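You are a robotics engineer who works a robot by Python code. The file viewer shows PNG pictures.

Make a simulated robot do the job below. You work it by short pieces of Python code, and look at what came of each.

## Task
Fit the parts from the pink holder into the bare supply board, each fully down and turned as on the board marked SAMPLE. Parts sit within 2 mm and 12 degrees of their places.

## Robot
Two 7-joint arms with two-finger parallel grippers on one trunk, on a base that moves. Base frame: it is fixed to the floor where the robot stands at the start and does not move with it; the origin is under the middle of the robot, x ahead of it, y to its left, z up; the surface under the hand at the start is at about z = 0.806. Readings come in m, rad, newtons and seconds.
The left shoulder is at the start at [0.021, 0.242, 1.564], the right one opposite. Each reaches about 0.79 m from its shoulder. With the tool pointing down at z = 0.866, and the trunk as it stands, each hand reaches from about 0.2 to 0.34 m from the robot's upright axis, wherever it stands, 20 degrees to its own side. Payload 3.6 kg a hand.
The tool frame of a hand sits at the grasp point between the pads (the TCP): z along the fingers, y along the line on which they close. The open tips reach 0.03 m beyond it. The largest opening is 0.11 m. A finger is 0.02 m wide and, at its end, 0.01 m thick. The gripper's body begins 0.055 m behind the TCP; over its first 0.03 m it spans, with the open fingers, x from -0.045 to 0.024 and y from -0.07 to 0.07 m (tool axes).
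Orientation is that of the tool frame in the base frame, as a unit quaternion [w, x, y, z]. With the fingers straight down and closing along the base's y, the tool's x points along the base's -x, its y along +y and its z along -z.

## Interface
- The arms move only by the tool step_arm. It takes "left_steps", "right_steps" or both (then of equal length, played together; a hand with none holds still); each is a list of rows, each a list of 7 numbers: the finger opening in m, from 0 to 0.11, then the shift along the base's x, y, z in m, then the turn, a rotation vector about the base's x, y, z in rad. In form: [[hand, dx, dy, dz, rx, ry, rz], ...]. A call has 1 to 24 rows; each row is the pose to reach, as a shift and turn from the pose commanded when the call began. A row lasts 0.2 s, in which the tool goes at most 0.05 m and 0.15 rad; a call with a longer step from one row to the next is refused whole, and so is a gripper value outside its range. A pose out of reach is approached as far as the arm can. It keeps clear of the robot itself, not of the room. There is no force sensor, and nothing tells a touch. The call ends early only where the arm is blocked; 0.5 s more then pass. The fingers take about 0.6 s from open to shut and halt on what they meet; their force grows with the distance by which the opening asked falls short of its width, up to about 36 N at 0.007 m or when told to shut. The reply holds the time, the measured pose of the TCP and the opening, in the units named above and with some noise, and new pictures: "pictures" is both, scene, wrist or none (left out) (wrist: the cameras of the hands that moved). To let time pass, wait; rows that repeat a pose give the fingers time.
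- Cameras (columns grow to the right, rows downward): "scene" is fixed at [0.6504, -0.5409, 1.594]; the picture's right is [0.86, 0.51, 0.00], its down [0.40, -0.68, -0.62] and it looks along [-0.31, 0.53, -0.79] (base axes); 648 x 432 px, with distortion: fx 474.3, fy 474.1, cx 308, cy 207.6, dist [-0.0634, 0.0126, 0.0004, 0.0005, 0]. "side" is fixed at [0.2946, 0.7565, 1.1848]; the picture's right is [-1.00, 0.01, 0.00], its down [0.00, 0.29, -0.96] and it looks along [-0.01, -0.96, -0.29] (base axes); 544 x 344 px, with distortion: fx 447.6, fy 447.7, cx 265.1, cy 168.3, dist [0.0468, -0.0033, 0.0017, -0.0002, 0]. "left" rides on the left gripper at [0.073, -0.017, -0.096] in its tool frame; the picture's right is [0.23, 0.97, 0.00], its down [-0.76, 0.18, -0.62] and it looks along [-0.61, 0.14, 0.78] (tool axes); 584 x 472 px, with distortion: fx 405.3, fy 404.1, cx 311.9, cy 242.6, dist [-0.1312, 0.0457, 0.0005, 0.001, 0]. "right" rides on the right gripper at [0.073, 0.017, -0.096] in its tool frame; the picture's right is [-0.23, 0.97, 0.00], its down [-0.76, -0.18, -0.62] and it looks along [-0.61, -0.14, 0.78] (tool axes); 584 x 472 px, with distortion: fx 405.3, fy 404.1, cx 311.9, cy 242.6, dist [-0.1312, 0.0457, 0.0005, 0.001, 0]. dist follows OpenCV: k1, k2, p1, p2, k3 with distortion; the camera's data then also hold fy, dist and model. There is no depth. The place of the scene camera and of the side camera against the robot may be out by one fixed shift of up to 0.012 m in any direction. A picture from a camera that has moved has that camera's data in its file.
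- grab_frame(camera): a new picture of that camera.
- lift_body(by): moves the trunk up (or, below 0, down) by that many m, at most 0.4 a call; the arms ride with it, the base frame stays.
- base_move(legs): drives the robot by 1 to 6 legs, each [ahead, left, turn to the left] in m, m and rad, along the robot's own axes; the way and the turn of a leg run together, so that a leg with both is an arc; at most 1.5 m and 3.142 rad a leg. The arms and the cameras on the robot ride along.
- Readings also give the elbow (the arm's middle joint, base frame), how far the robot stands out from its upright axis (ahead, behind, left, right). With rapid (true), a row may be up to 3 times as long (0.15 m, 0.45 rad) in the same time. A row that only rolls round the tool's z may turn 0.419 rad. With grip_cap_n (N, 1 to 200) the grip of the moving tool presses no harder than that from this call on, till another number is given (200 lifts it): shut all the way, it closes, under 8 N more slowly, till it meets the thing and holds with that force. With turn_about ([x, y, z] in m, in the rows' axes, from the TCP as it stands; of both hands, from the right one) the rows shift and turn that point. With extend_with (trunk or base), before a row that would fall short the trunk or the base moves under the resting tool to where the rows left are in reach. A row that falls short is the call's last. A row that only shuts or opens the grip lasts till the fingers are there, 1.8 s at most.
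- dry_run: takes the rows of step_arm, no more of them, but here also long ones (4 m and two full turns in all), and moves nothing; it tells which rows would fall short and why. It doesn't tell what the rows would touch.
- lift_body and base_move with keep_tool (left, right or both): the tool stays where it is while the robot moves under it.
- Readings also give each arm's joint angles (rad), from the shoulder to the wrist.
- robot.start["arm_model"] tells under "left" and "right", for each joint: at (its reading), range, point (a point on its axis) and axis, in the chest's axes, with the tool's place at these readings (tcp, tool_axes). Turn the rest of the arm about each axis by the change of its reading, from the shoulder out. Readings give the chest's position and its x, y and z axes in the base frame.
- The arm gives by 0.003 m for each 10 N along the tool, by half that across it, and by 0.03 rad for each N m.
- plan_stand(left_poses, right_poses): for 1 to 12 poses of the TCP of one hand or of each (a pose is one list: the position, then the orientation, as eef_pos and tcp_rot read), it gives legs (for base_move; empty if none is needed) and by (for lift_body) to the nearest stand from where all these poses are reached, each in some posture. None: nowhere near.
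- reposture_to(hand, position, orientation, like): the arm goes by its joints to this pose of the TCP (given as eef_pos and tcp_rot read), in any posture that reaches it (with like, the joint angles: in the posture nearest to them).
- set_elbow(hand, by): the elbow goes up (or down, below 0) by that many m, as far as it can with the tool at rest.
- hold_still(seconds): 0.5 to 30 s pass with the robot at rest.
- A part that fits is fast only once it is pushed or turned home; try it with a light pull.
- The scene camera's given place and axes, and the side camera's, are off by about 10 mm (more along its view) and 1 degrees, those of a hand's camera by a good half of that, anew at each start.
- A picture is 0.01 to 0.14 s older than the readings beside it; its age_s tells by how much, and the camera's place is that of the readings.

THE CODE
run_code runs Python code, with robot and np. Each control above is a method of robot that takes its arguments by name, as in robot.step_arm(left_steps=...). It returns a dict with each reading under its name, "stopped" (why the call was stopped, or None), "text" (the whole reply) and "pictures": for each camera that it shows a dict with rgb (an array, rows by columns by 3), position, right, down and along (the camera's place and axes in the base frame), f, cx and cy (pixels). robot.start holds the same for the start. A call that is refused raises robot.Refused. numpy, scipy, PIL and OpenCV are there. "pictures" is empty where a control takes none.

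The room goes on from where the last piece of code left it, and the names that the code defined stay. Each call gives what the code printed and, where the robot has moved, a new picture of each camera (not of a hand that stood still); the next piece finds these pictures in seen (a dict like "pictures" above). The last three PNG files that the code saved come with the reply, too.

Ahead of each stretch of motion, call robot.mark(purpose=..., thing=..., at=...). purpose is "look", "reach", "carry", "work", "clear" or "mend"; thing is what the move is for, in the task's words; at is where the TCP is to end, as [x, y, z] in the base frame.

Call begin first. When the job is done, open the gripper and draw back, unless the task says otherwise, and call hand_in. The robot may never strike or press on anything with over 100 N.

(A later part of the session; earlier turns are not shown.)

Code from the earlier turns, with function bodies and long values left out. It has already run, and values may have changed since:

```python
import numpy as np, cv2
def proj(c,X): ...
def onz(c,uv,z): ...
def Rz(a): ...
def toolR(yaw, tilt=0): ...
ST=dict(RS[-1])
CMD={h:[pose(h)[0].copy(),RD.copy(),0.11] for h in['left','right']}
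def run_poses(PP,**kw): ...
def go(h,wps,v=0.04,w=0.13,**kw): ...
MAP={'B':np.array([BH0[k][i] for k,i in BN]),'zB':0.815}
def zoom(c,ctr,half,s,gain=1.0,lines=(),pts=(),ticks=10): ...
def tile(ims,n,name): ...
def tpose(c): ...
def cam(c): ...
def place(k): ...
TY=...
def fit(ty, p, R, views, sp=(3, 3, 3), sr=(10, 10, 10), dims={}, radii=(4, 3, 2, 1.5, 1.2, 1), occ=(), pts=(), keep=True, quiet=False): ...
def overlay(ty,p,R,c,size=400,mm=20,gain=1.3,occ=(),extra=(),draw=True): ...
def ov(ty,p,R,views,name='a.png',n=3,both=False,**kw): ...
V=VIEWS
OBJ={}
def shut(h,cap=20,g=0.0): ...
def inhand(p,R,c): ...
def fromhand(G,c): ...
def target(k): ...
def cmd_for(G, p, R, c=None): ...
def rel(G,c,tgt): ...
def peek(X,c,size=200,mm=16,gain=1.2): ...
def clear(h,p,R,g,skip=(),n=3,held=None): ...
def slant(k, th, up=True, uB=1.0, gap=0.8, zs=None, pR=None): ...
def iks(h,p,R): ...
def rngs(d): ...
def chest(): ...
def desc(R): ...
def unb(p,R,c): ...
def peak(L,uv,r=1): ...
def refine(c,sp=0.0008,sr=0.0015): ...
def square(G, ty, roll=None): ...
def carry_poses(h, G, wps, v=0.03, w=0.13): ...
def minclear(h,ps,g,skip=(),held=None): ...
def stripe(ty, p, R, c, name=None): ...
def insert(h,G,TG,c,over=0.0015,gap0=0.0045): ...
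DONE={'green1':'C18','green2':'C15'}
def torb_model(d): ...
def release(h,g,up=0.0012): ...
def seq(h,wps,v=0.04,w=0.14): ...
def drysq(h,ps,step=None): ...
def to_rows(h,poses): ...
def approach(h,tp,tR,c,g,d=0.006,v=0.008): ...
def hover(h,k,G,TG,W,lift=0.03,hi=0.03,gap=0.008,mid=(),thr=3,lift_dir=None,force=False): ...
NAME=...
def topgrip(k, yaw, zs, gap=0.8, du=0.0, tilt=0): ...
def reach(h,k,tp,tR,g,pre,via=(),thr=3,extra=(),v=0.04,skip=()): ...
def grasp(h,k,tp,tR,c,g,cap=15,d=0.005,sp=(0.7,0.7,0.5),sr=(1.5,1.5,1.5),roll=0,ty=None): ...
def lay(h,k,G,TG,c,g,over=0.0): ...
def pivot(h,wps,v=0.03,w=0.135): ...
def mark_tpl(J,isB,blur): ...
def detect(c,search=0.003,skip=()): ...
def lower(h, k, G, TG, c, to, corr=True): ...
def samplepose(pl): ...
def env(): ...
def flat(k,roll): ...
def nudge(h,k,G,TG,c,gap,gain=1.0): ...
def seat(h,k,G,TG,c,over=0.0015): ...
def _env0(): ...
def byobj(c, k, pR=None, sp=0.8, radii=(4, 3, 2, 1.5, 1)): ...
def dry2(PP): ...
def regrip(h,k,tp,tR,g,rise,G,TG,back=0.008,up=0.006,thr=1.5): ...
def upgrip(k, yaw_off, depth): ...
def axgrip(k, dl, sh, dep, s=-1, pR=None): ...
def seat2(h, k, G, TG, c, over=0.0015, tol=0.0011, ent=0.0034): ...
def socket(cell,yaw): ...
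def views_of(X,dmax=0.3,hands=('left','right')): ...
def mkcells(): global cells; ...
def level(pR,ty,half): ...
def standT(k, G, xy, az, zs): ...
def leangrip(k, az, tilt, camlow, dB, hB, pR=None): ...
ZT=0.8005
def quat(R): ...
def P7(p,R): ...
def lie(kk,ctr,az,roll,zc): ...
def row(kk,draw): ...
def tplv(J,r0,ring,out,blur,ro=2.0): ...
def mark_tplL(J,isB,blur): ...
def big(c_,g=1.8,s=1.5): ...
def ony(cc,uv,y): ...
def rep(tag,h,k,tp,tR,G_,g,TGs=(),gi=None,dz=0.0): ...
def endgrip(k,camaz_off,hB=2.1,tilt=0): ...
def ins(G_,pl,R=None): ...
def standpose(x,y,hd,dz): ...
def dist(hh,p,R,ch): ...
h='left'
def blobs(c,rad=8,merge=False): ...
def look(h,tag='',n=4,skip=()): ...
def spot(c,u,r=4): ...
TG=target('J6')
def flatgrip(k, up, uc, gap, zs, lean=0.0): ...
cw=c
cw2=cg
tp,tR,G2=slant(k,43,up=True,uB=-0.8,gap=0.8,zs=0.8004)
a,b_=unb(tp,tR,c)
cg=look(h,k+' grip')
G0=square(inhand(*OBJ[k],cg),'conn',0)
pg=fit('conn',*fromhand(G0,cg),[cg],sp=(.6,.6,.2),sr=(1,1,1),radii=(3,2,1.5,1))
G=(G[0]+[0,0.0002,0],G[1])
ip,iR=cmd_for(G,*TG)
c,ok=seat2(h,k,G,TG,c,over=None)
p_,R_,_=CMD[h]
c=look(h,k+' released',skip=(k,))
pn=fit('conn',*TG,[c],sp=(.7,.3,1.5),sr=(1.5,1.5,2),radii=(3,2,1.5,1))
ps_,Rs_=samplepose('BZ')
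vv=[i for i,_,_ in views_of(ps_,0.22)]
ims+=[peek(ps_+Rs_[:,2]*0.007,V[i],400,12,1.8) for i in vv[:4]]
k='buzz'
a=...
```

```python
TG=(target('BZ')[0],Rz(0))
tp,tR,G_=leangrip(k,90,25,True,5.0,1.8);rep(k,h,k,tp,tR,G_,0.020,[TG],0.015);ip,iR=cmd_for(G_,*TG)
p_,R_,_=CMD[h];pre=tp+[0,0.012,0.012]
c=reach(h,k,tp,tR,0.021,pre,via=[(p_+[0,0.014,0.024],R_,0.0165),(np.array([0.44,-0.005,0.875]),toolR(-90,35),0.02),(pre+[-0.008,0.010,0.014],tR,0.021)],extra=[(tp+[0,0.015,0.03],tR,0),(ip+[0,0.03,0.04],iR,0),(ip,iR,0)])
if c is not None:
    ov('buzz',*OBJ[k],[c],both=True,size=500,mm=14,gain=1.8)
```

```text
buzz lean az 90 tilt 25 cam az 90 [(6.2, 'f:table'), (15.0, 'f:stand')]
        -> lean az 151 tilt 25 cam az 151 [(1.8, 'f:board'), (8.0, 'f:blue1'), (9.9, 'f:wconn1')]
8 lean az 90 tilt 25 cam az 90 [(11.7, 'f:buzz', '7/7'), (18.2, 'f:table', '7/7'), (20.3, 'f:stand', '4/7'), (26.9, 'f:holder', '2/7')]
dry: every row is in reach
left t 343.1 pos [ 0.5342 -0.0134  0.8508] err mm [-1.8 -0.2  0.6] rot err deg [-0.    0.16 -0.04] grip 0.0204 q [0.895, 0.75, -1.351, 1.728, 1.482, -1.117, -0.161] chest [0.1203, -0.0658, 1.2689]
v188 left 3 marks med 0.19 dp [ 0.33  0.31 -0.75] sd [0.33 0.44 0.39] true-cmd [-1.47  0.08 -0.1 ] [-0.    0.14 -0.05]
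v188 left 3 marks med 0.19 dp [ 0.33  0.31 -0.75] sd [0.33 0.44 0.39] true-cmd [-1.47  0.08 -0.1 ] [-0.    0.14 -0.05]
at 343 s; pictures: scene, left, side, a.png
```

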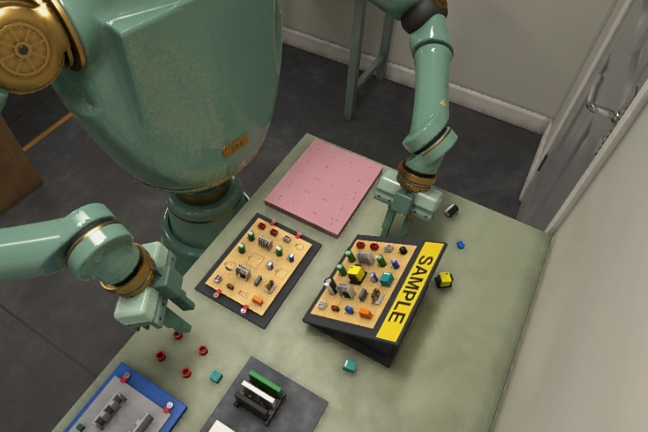

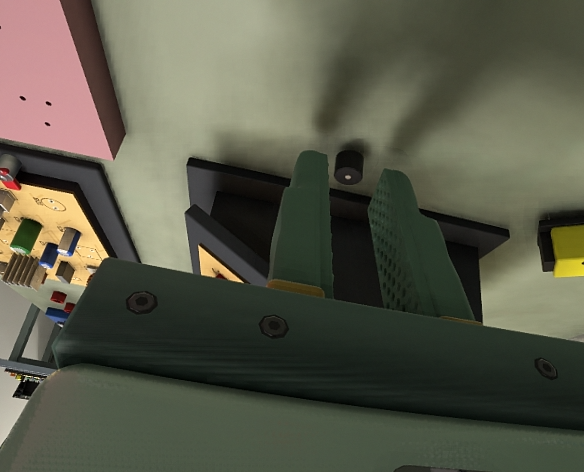

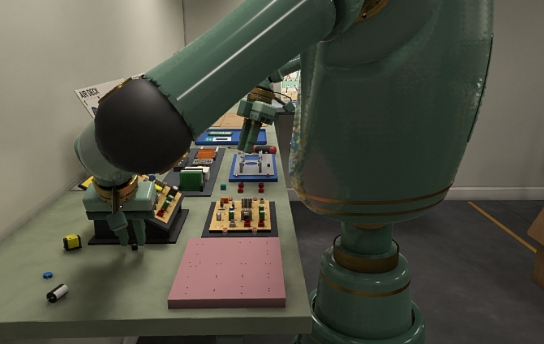

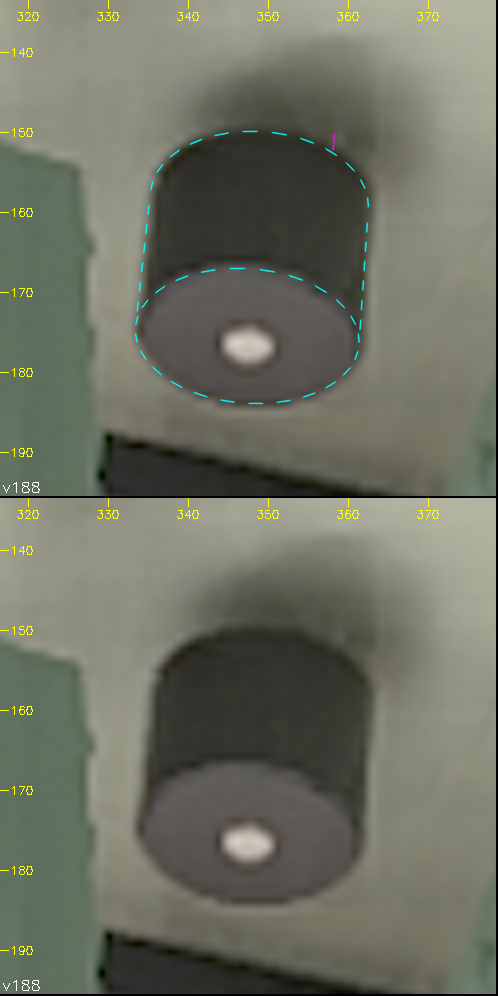

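```python
pn=fit('buzz',*OBJ[k],[c],sp=(.8,.5,.1),sr=(.3,.3,.1),radii=(2,1.5,1));OBJ[k]=pn;cb=c
tp,tR,G_=leangrip(k,90,25,True,5.0,1.8)
a,b_=unb(tp,tR,c);go(h,[(a+[0,0.004,0.004],b_,0.019),(a,b_,0.019)],v=0.007)
c2=look(h,k+' at grip');print(np.round(inhand(*fit('buzz',*OBJ[k],[c2],sp=(1.5,1,.3),sr=(.3,.3,.1),radii=(3,2,1.5,1)),c2)[0]*1e3,2),np.round(G_[0]*1e3,2))
shut(h,18);cg=look(h,k+' grip')
G0=square(inhand(*OBJ[k],cg),'buzz',None);pg=fit('buzz',*fromhand(G0,cg),[cg],sp=(.6,.6,.3),sr=(1.5,1.5,.1),radii=(3,2,1.5,1));G=square(inhand(*pg,cg),'buzz',None)
print('G',np.round(G[0]*1e3,2),'G0',np.round(G0[0]*1e3,2),np.round(inhand(*pg,cg)[0]*1e3,2),ST['left_grip_width'])
ov('buzz',*fromhand(G,cg),[cg],both=True,size=500,mm=14,gain=1.8)
```

```text
buzz p [ 0.5361 -0.0336  0.8049] up [-0.  0.  1.] x [ 0.485 -0.875  0.001] yaw -61.0 n 73 medres 0.34 {}
   moved [ 0.11  0.21  0.01  0.01 -0.03 -0.  ] sd [0.08 0.18 0.1  0.29 0.29 0.1 ]
left t 344.4 pos [ 0.5362 -0.0248  0.8382] err mm [-1.4  0.2 -0.1] rot err deg [-0.01  0.3  -0.09] grip 0.0196 q [0.885, 0.7, -1.356, 1.674, 1.461, -1.105, -0.169] chest [0.1205, -0.066, 1.2689]
v189 left 3 marks med 0.03 dp [ 0.6  -0.4   0.11] sd [0.33 0.39 0.35] true-cmd [-0.79 -0.15  0.06] [-0.02  0.3  -0.09]
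v189 left 3 marks med 0.03 dp [ 0.6  -0.4   0.11] sd [0.33 0.39 0.35] true-cmd [-0.79 -0.15  0.06] [-0.02  0.3  -0.09]
buzz p [ 0.5367 -0.0335  0.8051] up [-0.001  0.     1.   ] x [ 0.485 -0.875  0.001] yaw -61.0 n 73 medres 0.41 {}
   moved [ 0.56  0.1   0.17  0.02 -0.01 -0.  ] sd [0.12 0.36 0.27 0.29 0.29 0.1 ]
[ 6.54 -0.02 33.59] [ 6.23  0.   33.74]
left t 345.4 pos [ 0.5366 -0.0255  0.8374] err mm [-1.  -0.5 -0.9] rot err deg [ 0.09  0.55 -0.06] grip 0.0103 q [0.885, 0.698, -1.356, 1.67, 1.461, -1.105, -0.169] chest [0.1205, -0.0661, 1.2689]
v190 left 2 marks med 0.10 dp [0.56 0.07 0.08] sd [0.35 0.43 0.37] true-cmd [-0.43 -0.39 -0.78] [ 0.09  0.55 -0.  ]
v190 left 2 marks med 0.10 dp [0.56 0.07 0.08] sd [0.35 0.43 0.37] true-cmd [-0.43 -0.39 -0.78] [ 0.09  0.55 -0.  ]
buzz p [ 0.537  -0.0334  0.8049] up [ 0.005 -0.001  1.   ] x [ 0.485 -0.875 -0.003] yaw -61.0 n 28 medres 0.34 {}
   moved [ 0.09  0.15  0.    0.12  0.   -0.  ] sd [0.25 0.33 0.26 1.37 1.38 0.1 ]
G [ 6.46  0.   32.88] G0 [ 6.32  0.   32.95] [ 6.46  0.1  32.88] 0.0103
at 345 s; pictures: scene, left, side, a.png
```

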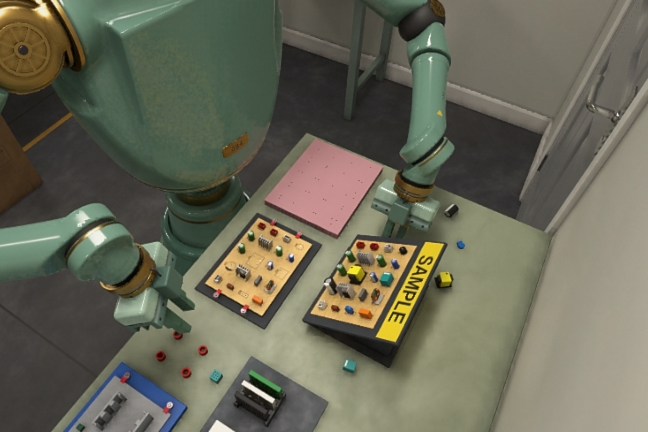

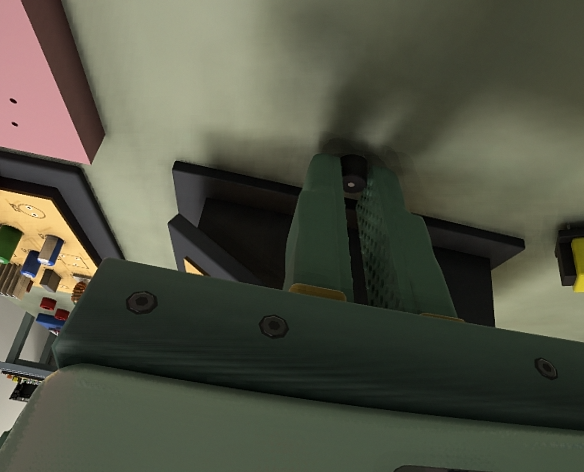

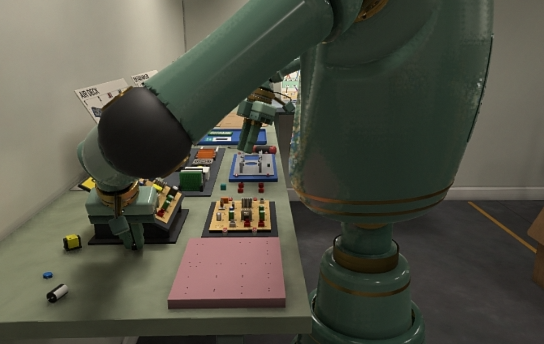

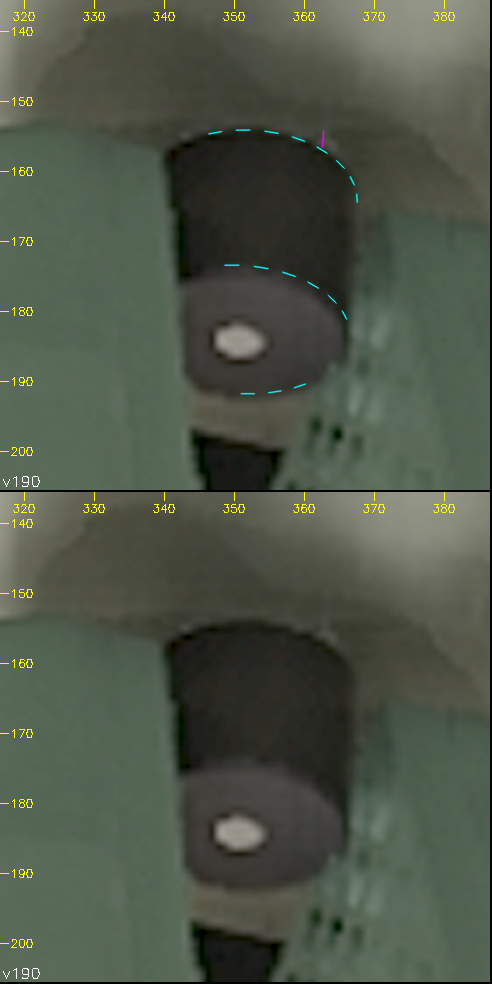

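```python
ip,iR=cmd_for(G,*TG)
c=hover(h,k,G,TG,0.0105,lift_dir=np.array([-0.004,0.016,0.028]),hi=0.03,gap=0.0068,thr=2.5,mid=[(np.array([0.45,-0.025,0.875]),toolR(-62,25),None)])
if c is not None:
    rel(G,c,TG);print(ST['left_grip_width']);ov('buzz',*fromhand(G,c),[c],both=True,size=600,mm=14,gain=1.6,extra=[np.array([np.r_[q,MAP['zB']],np.r_[q,MAP['zB']+0.0025]]) for q in place('BZ')])
```

```text
11 lean az 151 tilt 25 cam az 151 [(6.8, 'part:board', '11/11'), (7.9, 'f:board', '11/11'), (8.3, 'f:stand', '3/11'), (10.0, 'f:blue1', '11/11')]
dry: every row is in reach
left t 348.2 pos [ 0.378  -0.1138  0.8536] err mm [-1.5  0.3  0.6] rot err deg [-0.17  0.16 -0.17] grip 0.0103 q [0.478, 0.325, -1.367, 2.059, 0.712, -1.967, 1.758] chest [0.1212, -0.0677, 1.2686]
v191 left 9 marks med 0.11 dp [ 0.02 -0.59  0.61] sd [0.07 0.08 0.06] true-cmd [-1.44 -0.26  1.23] [-0.14  0.16 -0.2 ]
  part-target mm [-1.54 -0.37  8.02] deg [-0.1  0.2 -0.2]
0.0103
at 348 s; pictures: scene, left, side, a.png
```

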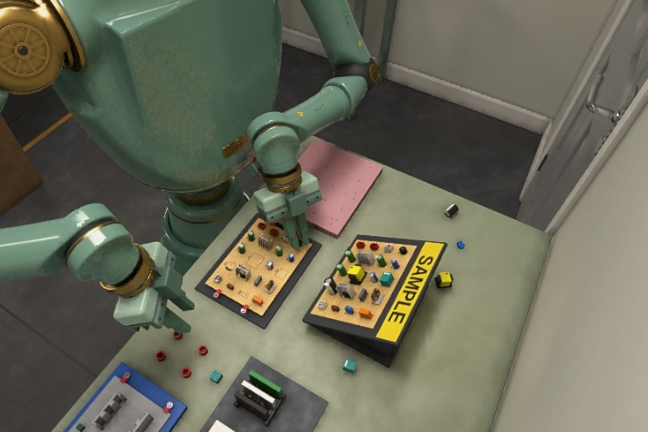

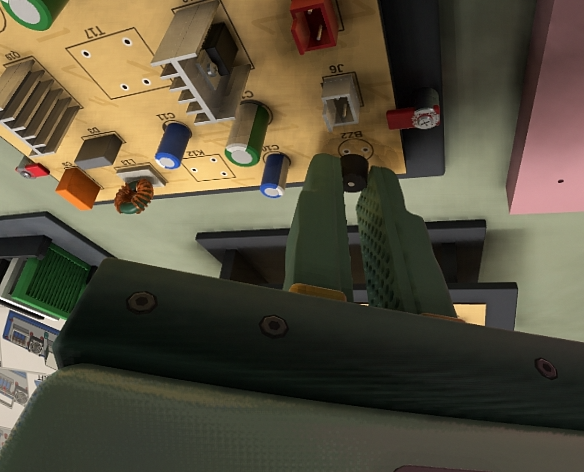

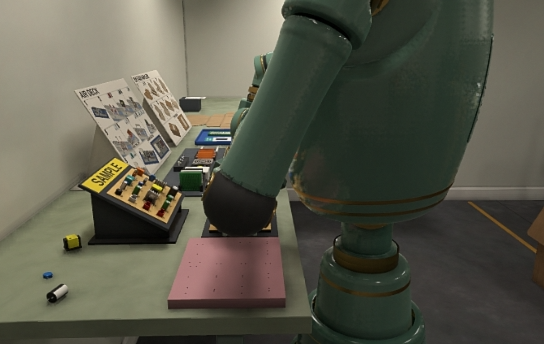

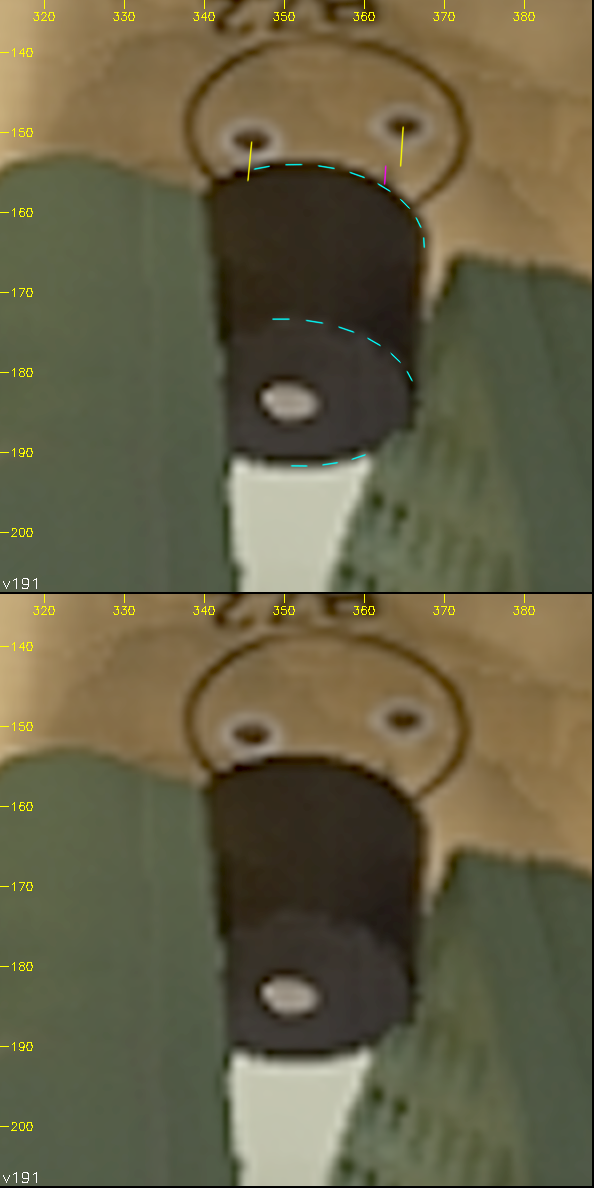

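```python
c,ok=seat2(h,k,G,TG,c,over=0.001);print(ok)
ov('buzz',*fromhand(G,c),[c],both=True,size=450,mm=14,gain=1.6)
```

```text
part-target mm [-1.54 -0.37  8.02] deg [-0.1  0.2 -0.2]
left t 349.3 pos [ 0.3792 -0.1135  0.8516] err mm [-1.6  0.3  4. ] rot err deg [-0.22 -0.05 -0.16] grip 0.0103 q [0.482, 0.328, -1.37, 2.047, 0.7, -1.944, 1.749] chest [0.121, -0.0673, 1.2687]
v192 left 8 marks med 0.16 dp [ 0.95 -0.68 -0.69] sd [0.07 0.1  0.07] true-cmd [-0.7  -0.39  3.35] [-0.19 -0.04 -0.2 ]
  part-target mm [ 0.7  -0.2   4.75] deg [-0.2 -0.  -0.2]
left t 349.8 pos [ 0.3793 -0.1135  0.8516] err mm [-0.6  0.   4.4] rot err deg [-0.25 -0.16 -0.15] grip 0.0103 q [0.482, 0.33, -1.37, 2.049, 0.696, -1.943, 1.749] chest [0.1211, -0.0675, 1.2686]
v193 left 8 marks med 0.10 dp [ 0.96 -0.79 -0.79] sd [0.07 0.1  0.07] true-cmd [ 0.4  -0.78  3.64] [-0.27 -0.16 -0.17]
  part-target mm [ 0.88 -0.34  4.67] deg [-0.3 -0.2 -0.2]
left t 350.3 pos [ 0.3789 -0.1133  0.8515] err mm [ 0.2 -0.2  4.7] rot err deg [-0.42 -0.38 -0.19] grip 0.0103 q [0.48, 0.33, -1.372, 2.051, 0.688, -1.939, 1.749] chest [0.1213, -0.0675, 1.2686]
v194 left 8 marks med 0.12 dp [ 1.03 -0.72 -0.72] sd [0.07 0.1  0.07] true-cmd [ 1.23 -0.96  4.02] [-0.42 -0.36 -0.2 ]
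  part-target mm [ 0.66 -0.16  4.68] deg [-0.4 -0.4 -0.2]
left t 350.9 pos [ 0.3788 -0.1137  0.8472] err mm [ 1.  -0.9  0.8] rot err deg [-0.36 -0.13 -0.17] grip 0.0104 q [0.476, 0.332, -1.377, 2.046, 0.681, -1.932, 1.749] chest [0.1216, -0.0679, 1.2688]
v195 left 8 marks med 0.07 dp [-0.08  0.55 -0.06] sd [0.06 0.09 0.06] true-cmd [ 0.97 -0.33  0.77] [-0.32 -0.13 -0.2 ]
  part-target mm [-0.68  0.76  0.99] deg [-0.3 -0.1 -0.2]
left t 351.5 pos [ 0.379  -0.114   0.8467] err mm [ 0.6 -0.4  2.3] rot err deg [-0.25 -0.16 -0.15] grip 0.0104 q [0.476, 0.33, -1.377, 2.039, 0.684, -1.93, 1.747] chest [0.1206, -0.0661, 1.2676]
v196 left 8 marks med 0.08 dp [-0.2   0.47 -0.11] sd [0.06 0.09 0.06] true-cmd [0.37 0.06 2.21] [-0.2  -0.12 -0.16]
  part-target mm [-0.6   0.46  0.43] deg [-0.2 -0.1 -0.2]
True
at 352 s; pictures: scene, left, side, a.png
```

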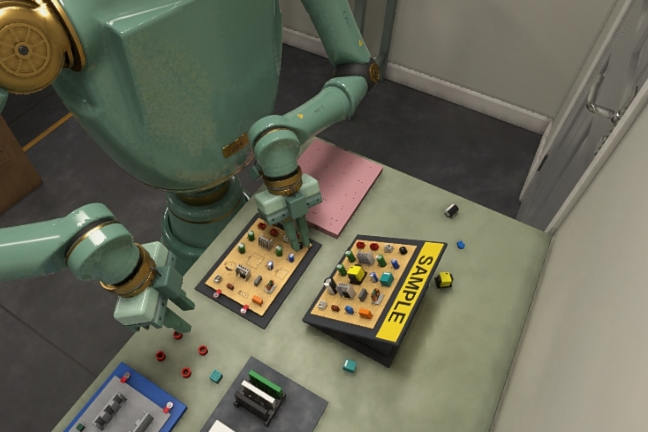

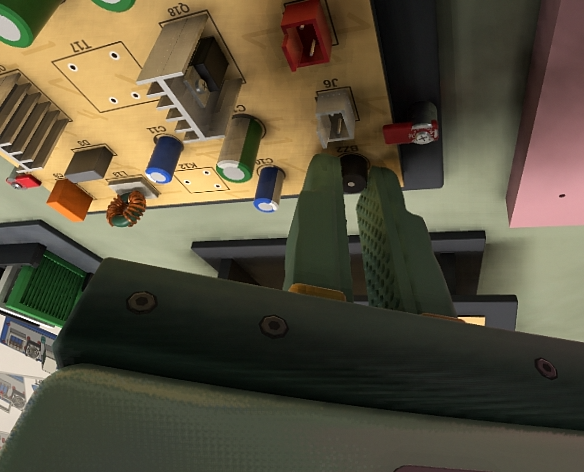

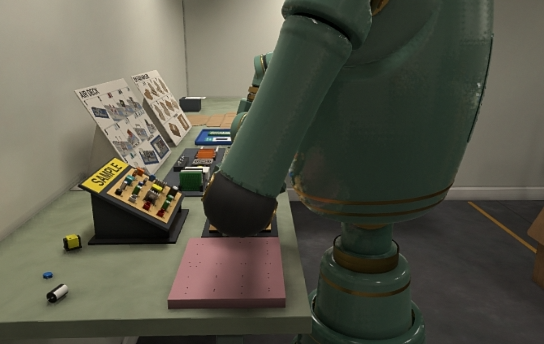

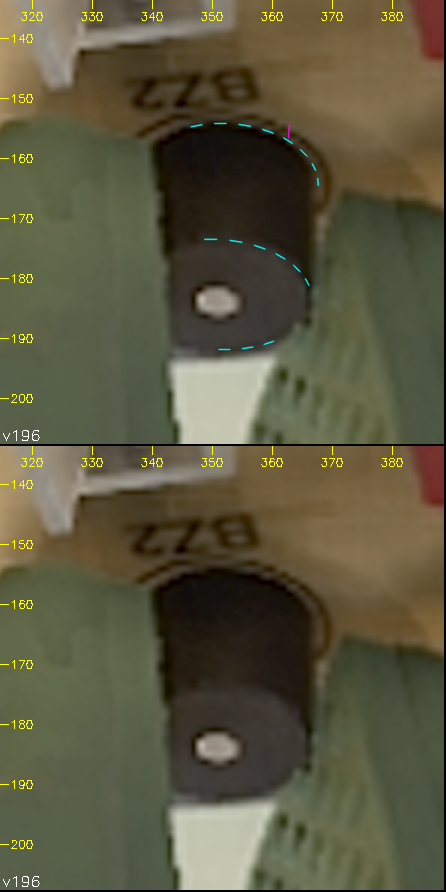

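```python
DONE['buzz']='BZ';OBJ['buzz']=TG
print(TY['trafo']['f'](TY['trafo']['d']))
TY['trafo']['d'].update(ch=18.5,H=22.6,cx=12.0)
pt=fit('trafo',*OBJ['trafo'],[cw,cw2,V[119],V[1]],sp=(1,1,.3),sr=(.3,.3,3),dims={'H':.7,'x':.7,'y':.7,'cx':.7,'cy':.7,'ch':1.5,'X':.5,'Y':.5},radii=(4,3,2,1.5,1),occ=[env()['stand']]);OBJ['trafo']=pt
print('wall',onz(cam(V[0]),np.array([549.,235]),ZT),onz(cam(V[0]),np.array([491.,428]),ZT))
prs,o,Rs=env()['stand'];cor=np.array([[0.183,0.1035,0.0025],[0.183,0.1035,-0.007],[0.183,0.06,-0.007],[0.183,0.1035,-0.007],[0.13,0.1035,-0.007]])@Rs.T+o;print(cor[0])
im=zoom(cam(cw),(480,260),(100,100),4,1.5,lines=[(proj(cam(cw),cor),(255,0,0))]);im2=zoom(cam(V[0]),proj(cam(V[0]),cor[0])[0],(50,50),8,1.2,lines=[(proj(cam(V[0]),cor),(255,0,0))])
tile([overlay('trafo',*pt,cw,size=800,mm=26),im2],2,'a.png')
k='trafo';TG=target('T17');ch=chest();az0=np.degrees(np.arctan2(pt[1][1,1],pt[1][0,1]));print(az0)
for tl in (12,16,20):
  for dB in (9,13):
    a=leangrip(k,az0,tl,True,dB,8.0);ip,iR=cmd_for(a[2],*TG)
    print(tl,dB,clear(h,a[0],a[1],0.028,(k,),2),'d %.3f'%dist(h,a[0],a[1],ch),'|',desc(iR),clear(h,ip,iR,0.024,(k,),2),rngs(iks(h,ip,iR))[-1])
```

```text
[('box', array([0.    , 0.    , 0.0015]), array([0.0107, 0.0139, 0.0015])), ('box', array([0.    , 0.    , 0.0125]), array([0.0098, 0.009 , 0.0095])), ('box', array([0.    , 0.    , 0.0131]), array([0.0058, 0.0136, 0.0101]))]
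trafo p [ 0.6554 -0.0438  0.8053] up [ 0.003 -0.002  1.   ] x [ 0.588 -0.809 -0.003] yaw -54.0 n 680 medres 0.16 {'H': 21.8, 'x': 19.74, 'y': 17.64, 'cx': 11.42, 'cy': 27.37, 'ch': 20.07, 'X': 21.57, 'Y': 27.67}
   moved [ 0.13 -0.19 -0.06  0.    0.08 -0.04] sd [0.04 0.14 0.15 0.21 0.24 0.34 0.15 0.17 0.15 0.23 0.16 0.16 0.22 0.18]
wall [[0.81   0.1804 0.8006]] [[ 0.8173 -0.2489  0.8006]]
[ 0.6324 -0.0485  0.9292]
36.04521963165189
12 9 [(-2.8, 'b:stand'), (12.8, 'f:table')] d 0.584 | lean az 91 tilt 12 cam az 90 [(5.7, 'f:green2'), (6.5, 'f:blue2')] (-20, 120)
12 13 [(0.0, 'b:stand'), (12.8, 'f:table')] d 0.586 | lean az 91 tilt 12 cam az 90 [(5.7, 'f:green2'), (6.5, 'f:blue2')] (-20, 120)
16 9 [(1.6, 'b:stand'), (12.8, 'f:table')] d 0.593 | lean az 91 tilt 16 cam az 90 [(5.7, 'f:green2'), (6.5, 'f:blue2')] (-20, 120)
16 13 [(4.4, 'b:stand'), (12.8, 'f:table')] d 0.596 | lean az 91 tilt 16 cam az 90 [(5.7, 'f:green2'), (6.5, 'f:blue2')] (-20, 120)
20 9 [(7.3, 'b:stand'), (12.8, 'f:table')] d 0.603 | lean az 91 tilt 20 cam az 90 [(5.7, 'f:green2'), (6.5, 'f:blue2')] (-20, 120)
20 13 [(10.7, 'b:stand'), (12.8, 'f:table')] d 0.605 | lean az 91 tilt 20 cam az 90 [(5.7, 'f:green2'), (6.5, 'f:blue2')] (-20, 120)
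at 352 s; pictures: a.png
```

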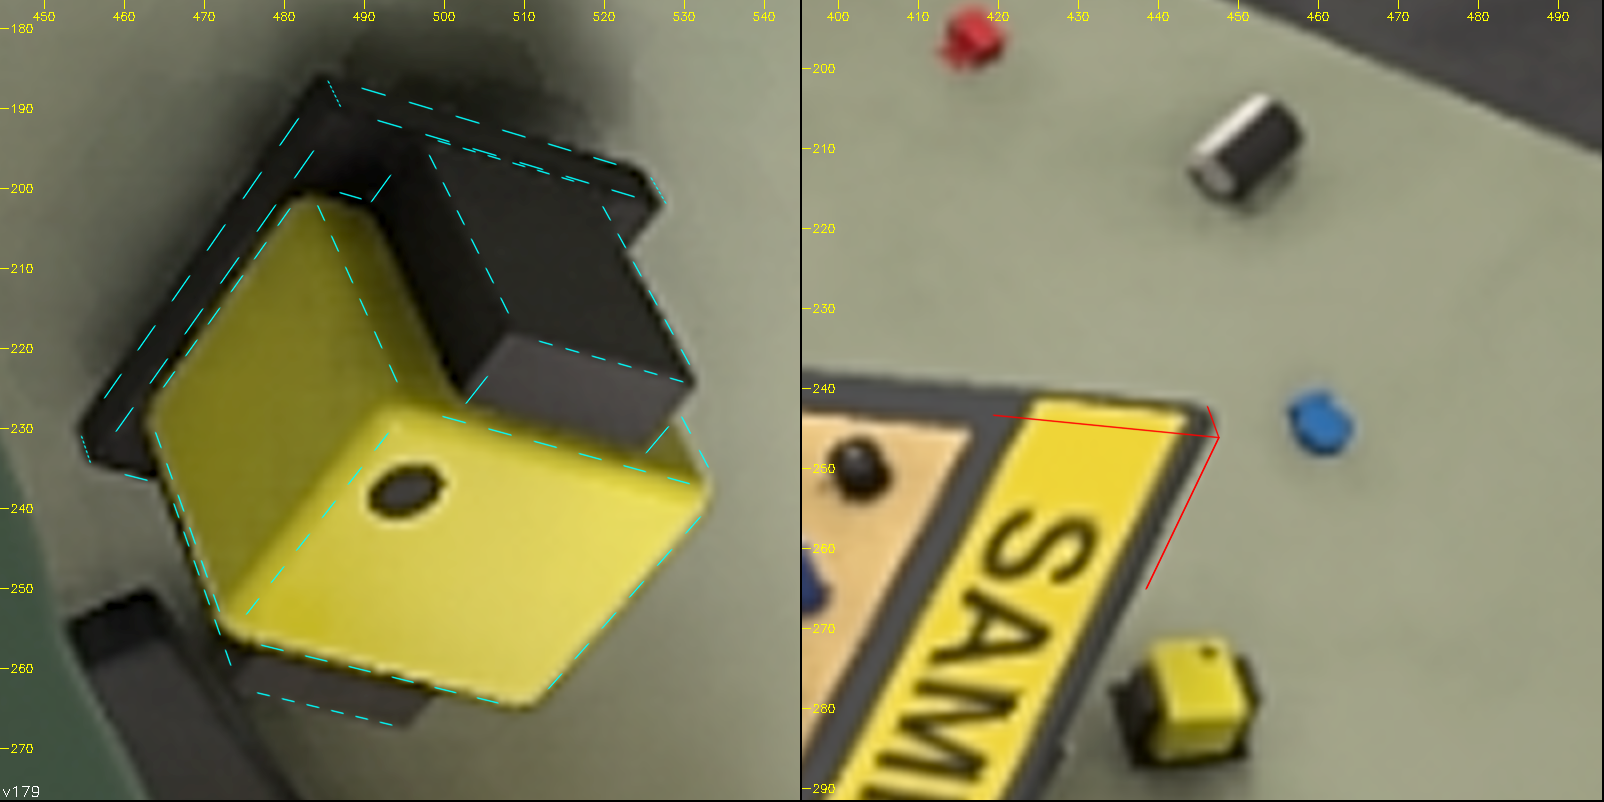

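```python
dot=onz(cam(cw),np.array([495.,238]),OBJ['trafo'][0][2]+0.0218).ravel();print('dot in part frame',np.round(OBJ['trafo'][1].T@(dot-OBJ['trafo'][0])*1e3,1))
pr=fit('relay',*OBJ['relay'],[V[163],V[173],V[50],V[0]],sp=(2,2,.3),sr=(.3,.3,5),dims={'X':.6,'Y':.6,'H':.6},radii=(3,2,1.5,1));OBJ['relay']=pr
k='relay';TG=target('K12');az0=np.degrees(np.arctan2(-pr[1][1,0],-pr[1][0,0]));print(az0,place('K12'),TG[0])
for tl in (20,23,26):
    tp,tR,G_=leangrip(k,az0,tl,True,9.5,2.5);ip,iR=cmd_for(G_,*TG)
    print(tl,clear('right',tp,tR,0.026,(k,),2),desc(iR),clear('right',ip,iR,0.0225,(k,),3))
    ps=seq('right',[(np.array([0.47,-0.34,0.92]),toolR(70,tl),0.026),(tp+[0,-0.012,0.03],tR,0.026),(tp,tR,0.026),(tp+[0,-0.015,0.04],tR,0),(np.array([0.42,-0.31,0.90]),toolR(50,tl),0),(ip+[0,0,0.04],iR,0),(ip,iR,0)]);drysq('right',ps)
ps_,Rs_=samplepose('K12');print([v for v in views_of(ps_,0.3)])
tile([overlay('relay',*pr,V[i],size=400,mm=18) for i in (163,50,0)],3,'a.png')
```

```text
dot in part frame [-6.7  3.6 21.8]
relay p [ 0.5775 -0.2769  0.8057] up [-0. -0.  1.] x [-0.173  0.985  0.   ] yaw 100.0 n 325 medres 0.11 {'X': 14.58, 'Y': 18.38, 'H': 13.74}
   moved [ 0.1  -0.05 -0.24  0.01 -0.01  1.21] sd [0.4  0.18 0.23 0.29 0.29 1.25 0.29 0.47 0.29]
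-80.02603860930837 [[ 0.3925 -0.18  ]
 [ 0.3826 -0.18  ]
 [ 0.3875 -0.193 ]] [ 0.3875 -0.1865  0.8136]
20 [(4.2, 'b:stand'), (7.6, 'f:table')] lean az -180 tilt 20 cam az 180 [(2.5, 'f:board'), (5.1, 'f:toroid'), (8.7, 'f:blue1')]
dry: every row is in reach
23 [(7.6, 'f:table'), (9.3, 'b:stand')] lean az -180 tilt 23 cam az 180 [(2.5, 'f:board'), (5.1, 'f:toroid'), (8.7, 'f:blue1')]
dry: every row is in reach
26 [(7.6, 'f:table'), (14.5, 'b:stand')] lean az -180 tilt 26 cam az 180 [(2.5, 'f:board'), (5.2, 'f:toroid'), (8.7, 'f:blue1')]
dry: every row is in reach
[]
at 352 s; pictures: scene, side, a.png
```

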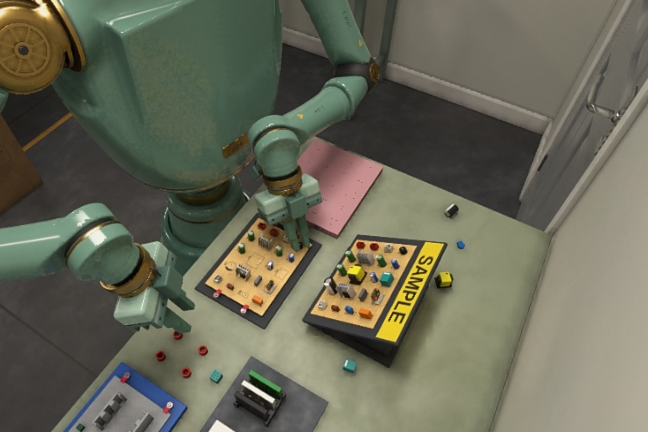

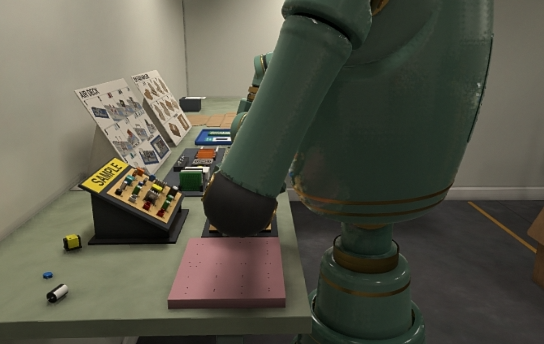

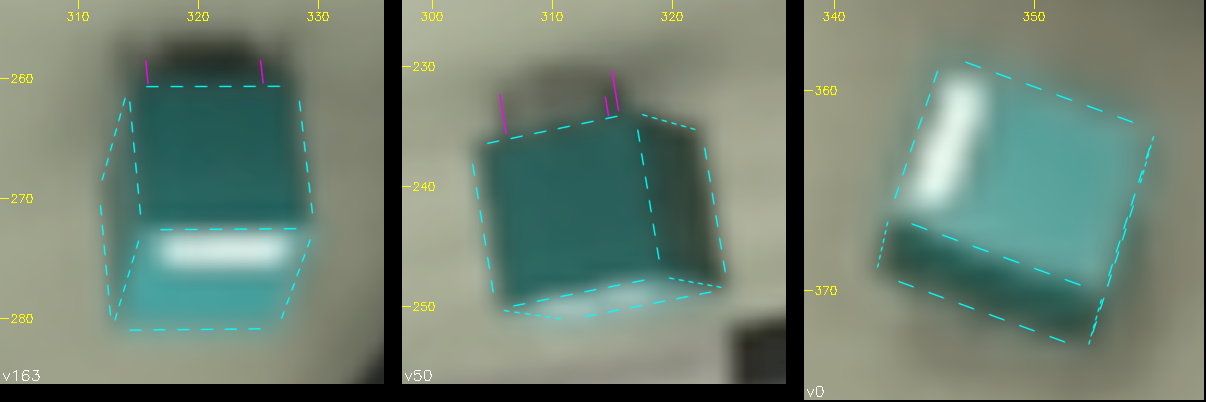

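```python
k='relay';tp,tR,G_=leangrip(k,az0,24,True,9.5,2.5);pre=tp+[0.002,-0.012,0.02]
PR=seq('right',[(np.array([0.47,-0.35,0.925]),toolR(70,24),0.026),(pre+[-0.006,-0.008,0.018],tR,0.027),(pre,tR,0.027)])
bp,bR,Gb=flatgrip('bigcap',True,13,3.0,ZT);print(clear('left',bp,bR,0.026,('bigcap',),2),desc(bR))
p_,R_,_=CMD['left'];sv=CMD['left'];CMD['left']=[p_+[0,0,0.002],R_,0.015]
PL=seq('left',[(p_+[-0.006,0.004,0.026],R_,0.015),(np.array([0.45,0.03,0.91]),toolR(-65,12),0.022),(bp+[-0.01,-0.004,0.04],bR,0.027),(bp+[0,0,0.024],bR,0.027)]);CMD['left']=sv
print(len(PL),len(PR),minclear('left',PL,None),minclear('right',PR,None))
if dry2({'left':PL,'right':PR}):
    robot.mark(purpose='clear',thing=NAME['buzz'],at=[float(x) for x in p_+[0,0,0.03]]);release('left',0.015,up=0.002)
    cz=look('left','buzz released',skip=('buzz',));pn=fit('buzz',*OBJ['buzz'],[cz],sp=(.5,.5,1),sr=(1.5,1.5,.1),radii=(2,1.5,1));print('rel',np.round((pn[0]-OBJ['buzz'][0])*1e3,2))
    robot.mark(purpose='reach',thing=NAME[k]+' (right hand), '+NAME['bigcap']+' (left hand)',at=[float(x) for x in tp]);run_poses({'left':PL,'right':PR})
    c=look('right','relay pre');cbig=look('left','big pre')
    tile([overlay('buzz',*OBJ['buzz'],cz,size=450,mm=14,gain=1.6),overlay('relay',*OBJ[k],c,size=450,mm=20),overlay('big',*OBJ['bigcap'],cbig,size=450,mm=24)],3,'a.png')
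```

```text
[(3.0, 'f:table'), (49.6, 'f:mov')] lean az 0 tilt 0 cam az 75
13 11 [(14.2, 'f:bigcap', '13/13'), (14.6, 'f:wconn1', '1/13'), (18.6, 'f:buzz', '1/13'), (19.9, 'f:green1', '1/13')] [(14.5, 'f:relay', '11/11'), (26.9, 'b:stand', '11/11'), (27.6, 'f:table', '11/11'), (31.7, 'f:other', '7/11')]
dry: every row is in reach
left t 352.0 pos [ 0.3778 -0.1134  0.8462] err mm [-0.6  0.2 -0.2] rot err deg [-0.2  -0.06 -0.27] grip 0.0147 q [0.473, 0.33, -1.377, 2.04, 0.681, -1.932, 1.749] chest [0.1207, -0.0665, 1.2675]
v197 left 8 marks med 0.07 dp [-0.35 -0.03  0.05] sd [0.06 0.1  0.06] true-cmd [-0.98  0.16 -0.12] [-0.19 -0.04 -0.24]
buzz p [ 0.3866 -0.1174  0.8139] up [-0.011  0.006  1.   ] x [1.    0.    0.011] yaw 0.0 n 55 medres 0.23 {}
   moved [ 0.05  0.58  0.21 -0.35 -0.65  0.  ] sd [0.44 0.13 0.36 1.05 1.14 0.1 ]
rel [0.1  0.56 0.21]
left t 356.7 pos [0.6117 0.1265 0.8582] err mm [1.3 1.3 0.6] rot err deg [-0.3   0.2  -0.11] grip 0.0274 q [0.564, 0.543, -0.529, 1.518, 1.41, -2.101, -0.489] chest [0.1211, -0.0663, 1.2677]
right t 356.7 pos [ 0.5802 -0.2999  0.8603] err mm [-1.4  1.4  0.7] rot err deg [ 0.01 -0.04 -0.03] grip 0.0272 q [0.974, 0.333, -0.991, 0.972, 1.812, -1.688, -1.009] chest [0.1211, -0.0663, 1.2677]
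v198: no marks
v199 left 4 marks med 0.11 dp [-0.01 -0.79  0.79] sd [0.47 0.46 0.46] true-cmd [1.25 0.53 1.44] [-0.29  0.21 -0.06]
at 357 s; pictures: scene, right, left, side, a.png
```

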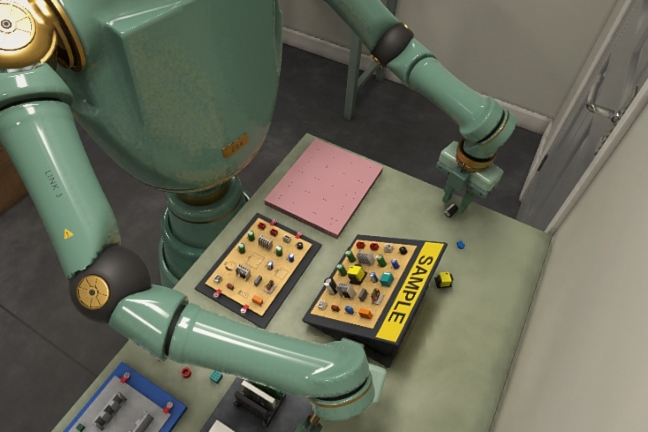

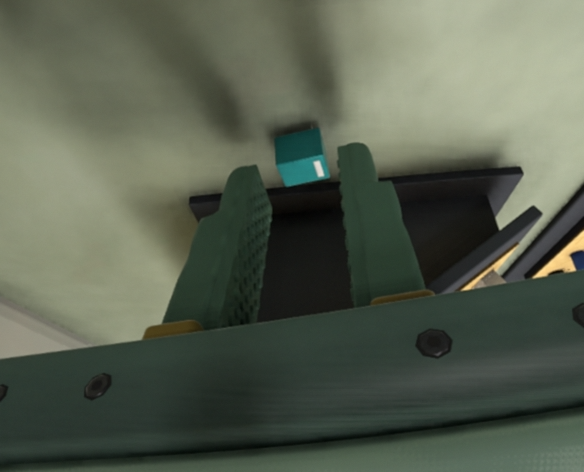

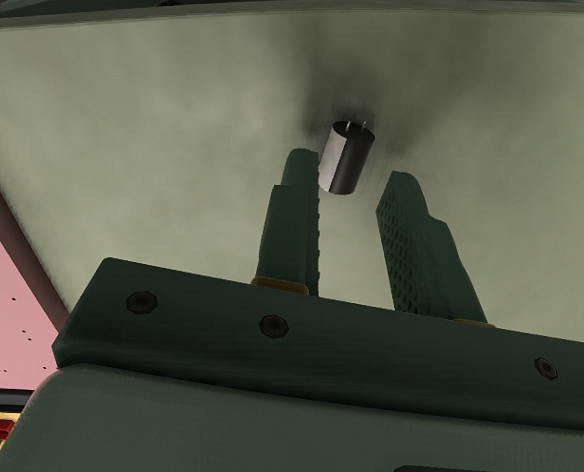

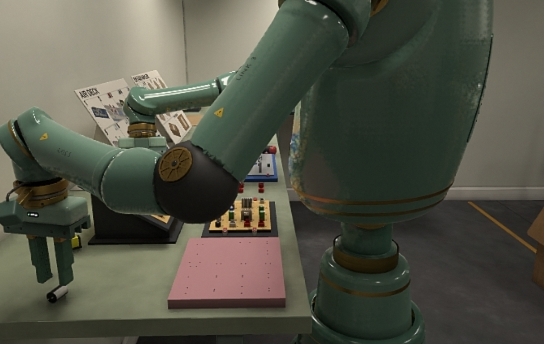

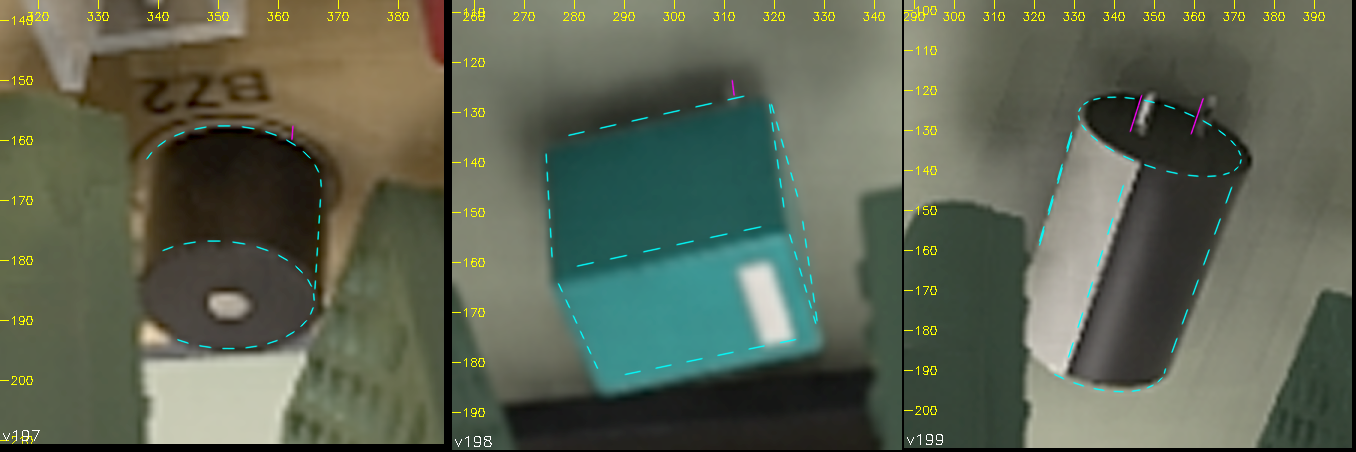

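```python
h='right';c['dpose']=np.r_[(c['cmd'][0]-c['tcp'])*0.5,0,0,0]
pr=fit('relay',*OBJ[k],[c],sp=(1.5,1.5,.15),sr=(.2,.2,3),dims={'X':1,'Y':1,'H':1},radii=(4,3,2,1.5,1))
pr2=fit('relay',*pr,[V[163],V[173],V[50],V[0]],sp=(1.5,1.5,.5),sr=(.2,.2,1),radii=(2,1.5,1))
tile([overlay('relay',*pr,c,size=450,mm=20)]+[overlay('relay',*pr2,V[i],size=450,mm=18) for i in (163,50)],3,'a.png')
ps_,Rs_=samplepose('K12');ims=[]
for i in (0,1,20,21,5,16):
    ims.append(overlay('relay',ps_,Rs_,V[i],size=300,mm=18))
tile(ims,3,'b.png')
```

```text
relay p [ 0.5782 -0.2771  0.8057] up [-0.001 -0.     1.   ] x [-0.178  0.984  0.   ] yaw 100.3 n 81 medres 0.15 {'X': 15.12, 'Y': 18.65, 'H': 14.4}
   moved [ 0.78 -0.15  0.   -0.02  0.    0.3 ] sd [0.08 0.38 0.15 0.19 0.2  0.72 0.29 0.15 0.3 ]
relay p [ 0.5774 -0.2769  0.8052] up [-0. -0.  1.] x [-0.18   0.984  0.   ] yaw 100.4 n 325 medres 0.13 {}
   moved [-0.86  0.15 -0.45  0.01 -0.01  0.08] sd [0.4  0.19 0.2  0.2  0.2  0.8 ]
at 357 s; pictures: a.png, b.png
```

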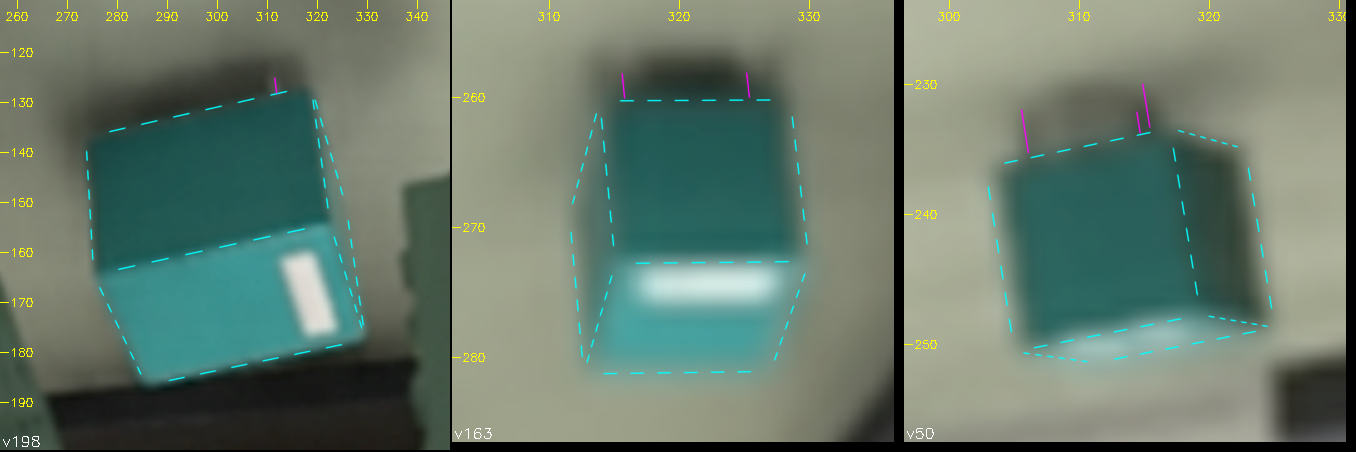

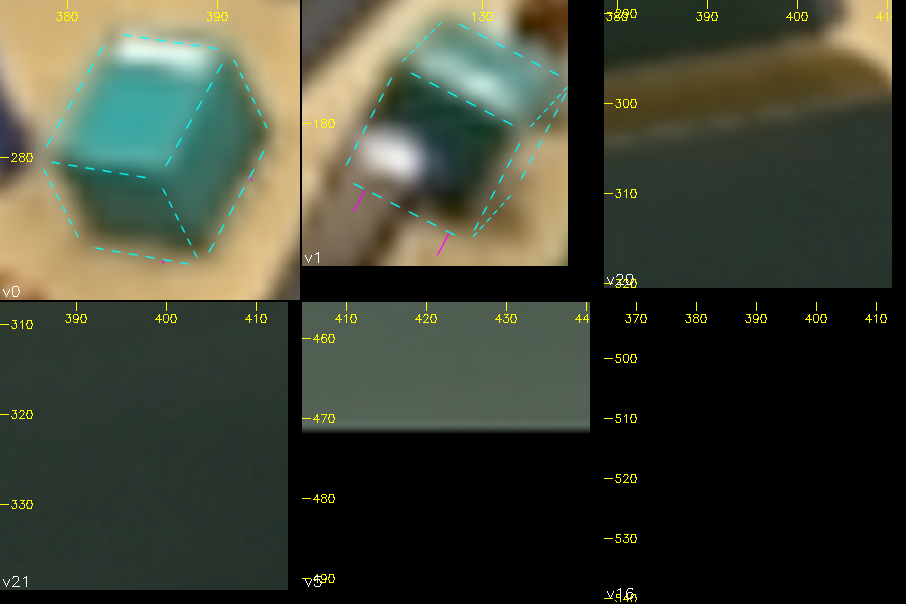

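```python
OBJ[k]=pr;az0=np.degrees(np.arctan2(-pr[1][1,0],-pr[1][0,0]));tp,tR,G_=leangrip(k,az0,24,True,9.5,2.6)
a,b_=unb(tp,tR,c);go(h,[(a+[0.001,-0.005,0.007],b_,0.026),(a,b_,0.026)],v=0.008);shut(h,20);cg=look(h,k+' grip');cg['dpose']=np.r_[(cg['cmd'][0]-cg['tcp'])*0.5,0,0,0]
G0=square(inhand(*OBJ[k],cg),'relay',0);pg=fit('relay',*fromhand(G0,cg),[cg],sp=(.8,.8,.8),sr=(.5,.5,.5),radii=(3,2,1.5,1));G=square(inhand(*pg,cg),'relay',0)
print('G',np.round(G[0]*1e3,2),'G0',np.round(G0[0]*1e3,2),np.round(inhand(*pg,cg)[0]*1e3,2),ST['right_grip_width'])
ov('relay',*fromhand(G,cg),[cg],both=True,size=450,mm=18)
```

```text
right t 357.8 pos [ 0.5804 -0.2882  0.839 ] err mm [-0.8  2.  -0.4] rot err deg [-0.07  0.05  0.17] grip 0.0259 q [0.96, 0.279, -0.995, 0.894, 1.772, -1.644, -1.068] chest [0.1211, -0.0663, 1.2677]
right t 358.8 pos [ 0.5808 -0.2869  0.8393] err mm [-0.4  3.3 -0.1] rot err deg [0.01 0.1  0.34] grip 0.0182 q [0.963, 0.274, -0.995, 0.883, 1.772, -1.644, -1.072] chest [0.1211, -0.0662, 1.2677]
v200: no marks
relay p [ 0.5788 -0.277   0.806 ] up [ 0.002 -0.003  1.   ] x [-0.185  0.983  0.004] yaw 100.7 n 25 medres 0.15 {}
   moved [ 0.   -0.01  0.3  -0.04 -0.19  0.03] sd [0.79 0.6  0.44 0.48 0.44 0.49]
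G [ 2.84  0.   35.29] G0 [ 2.98  0.   35.56] [ 2.84 -0.01 35.29] 0.0182
at 359 s; pictures: scene, right, side, a.png
```

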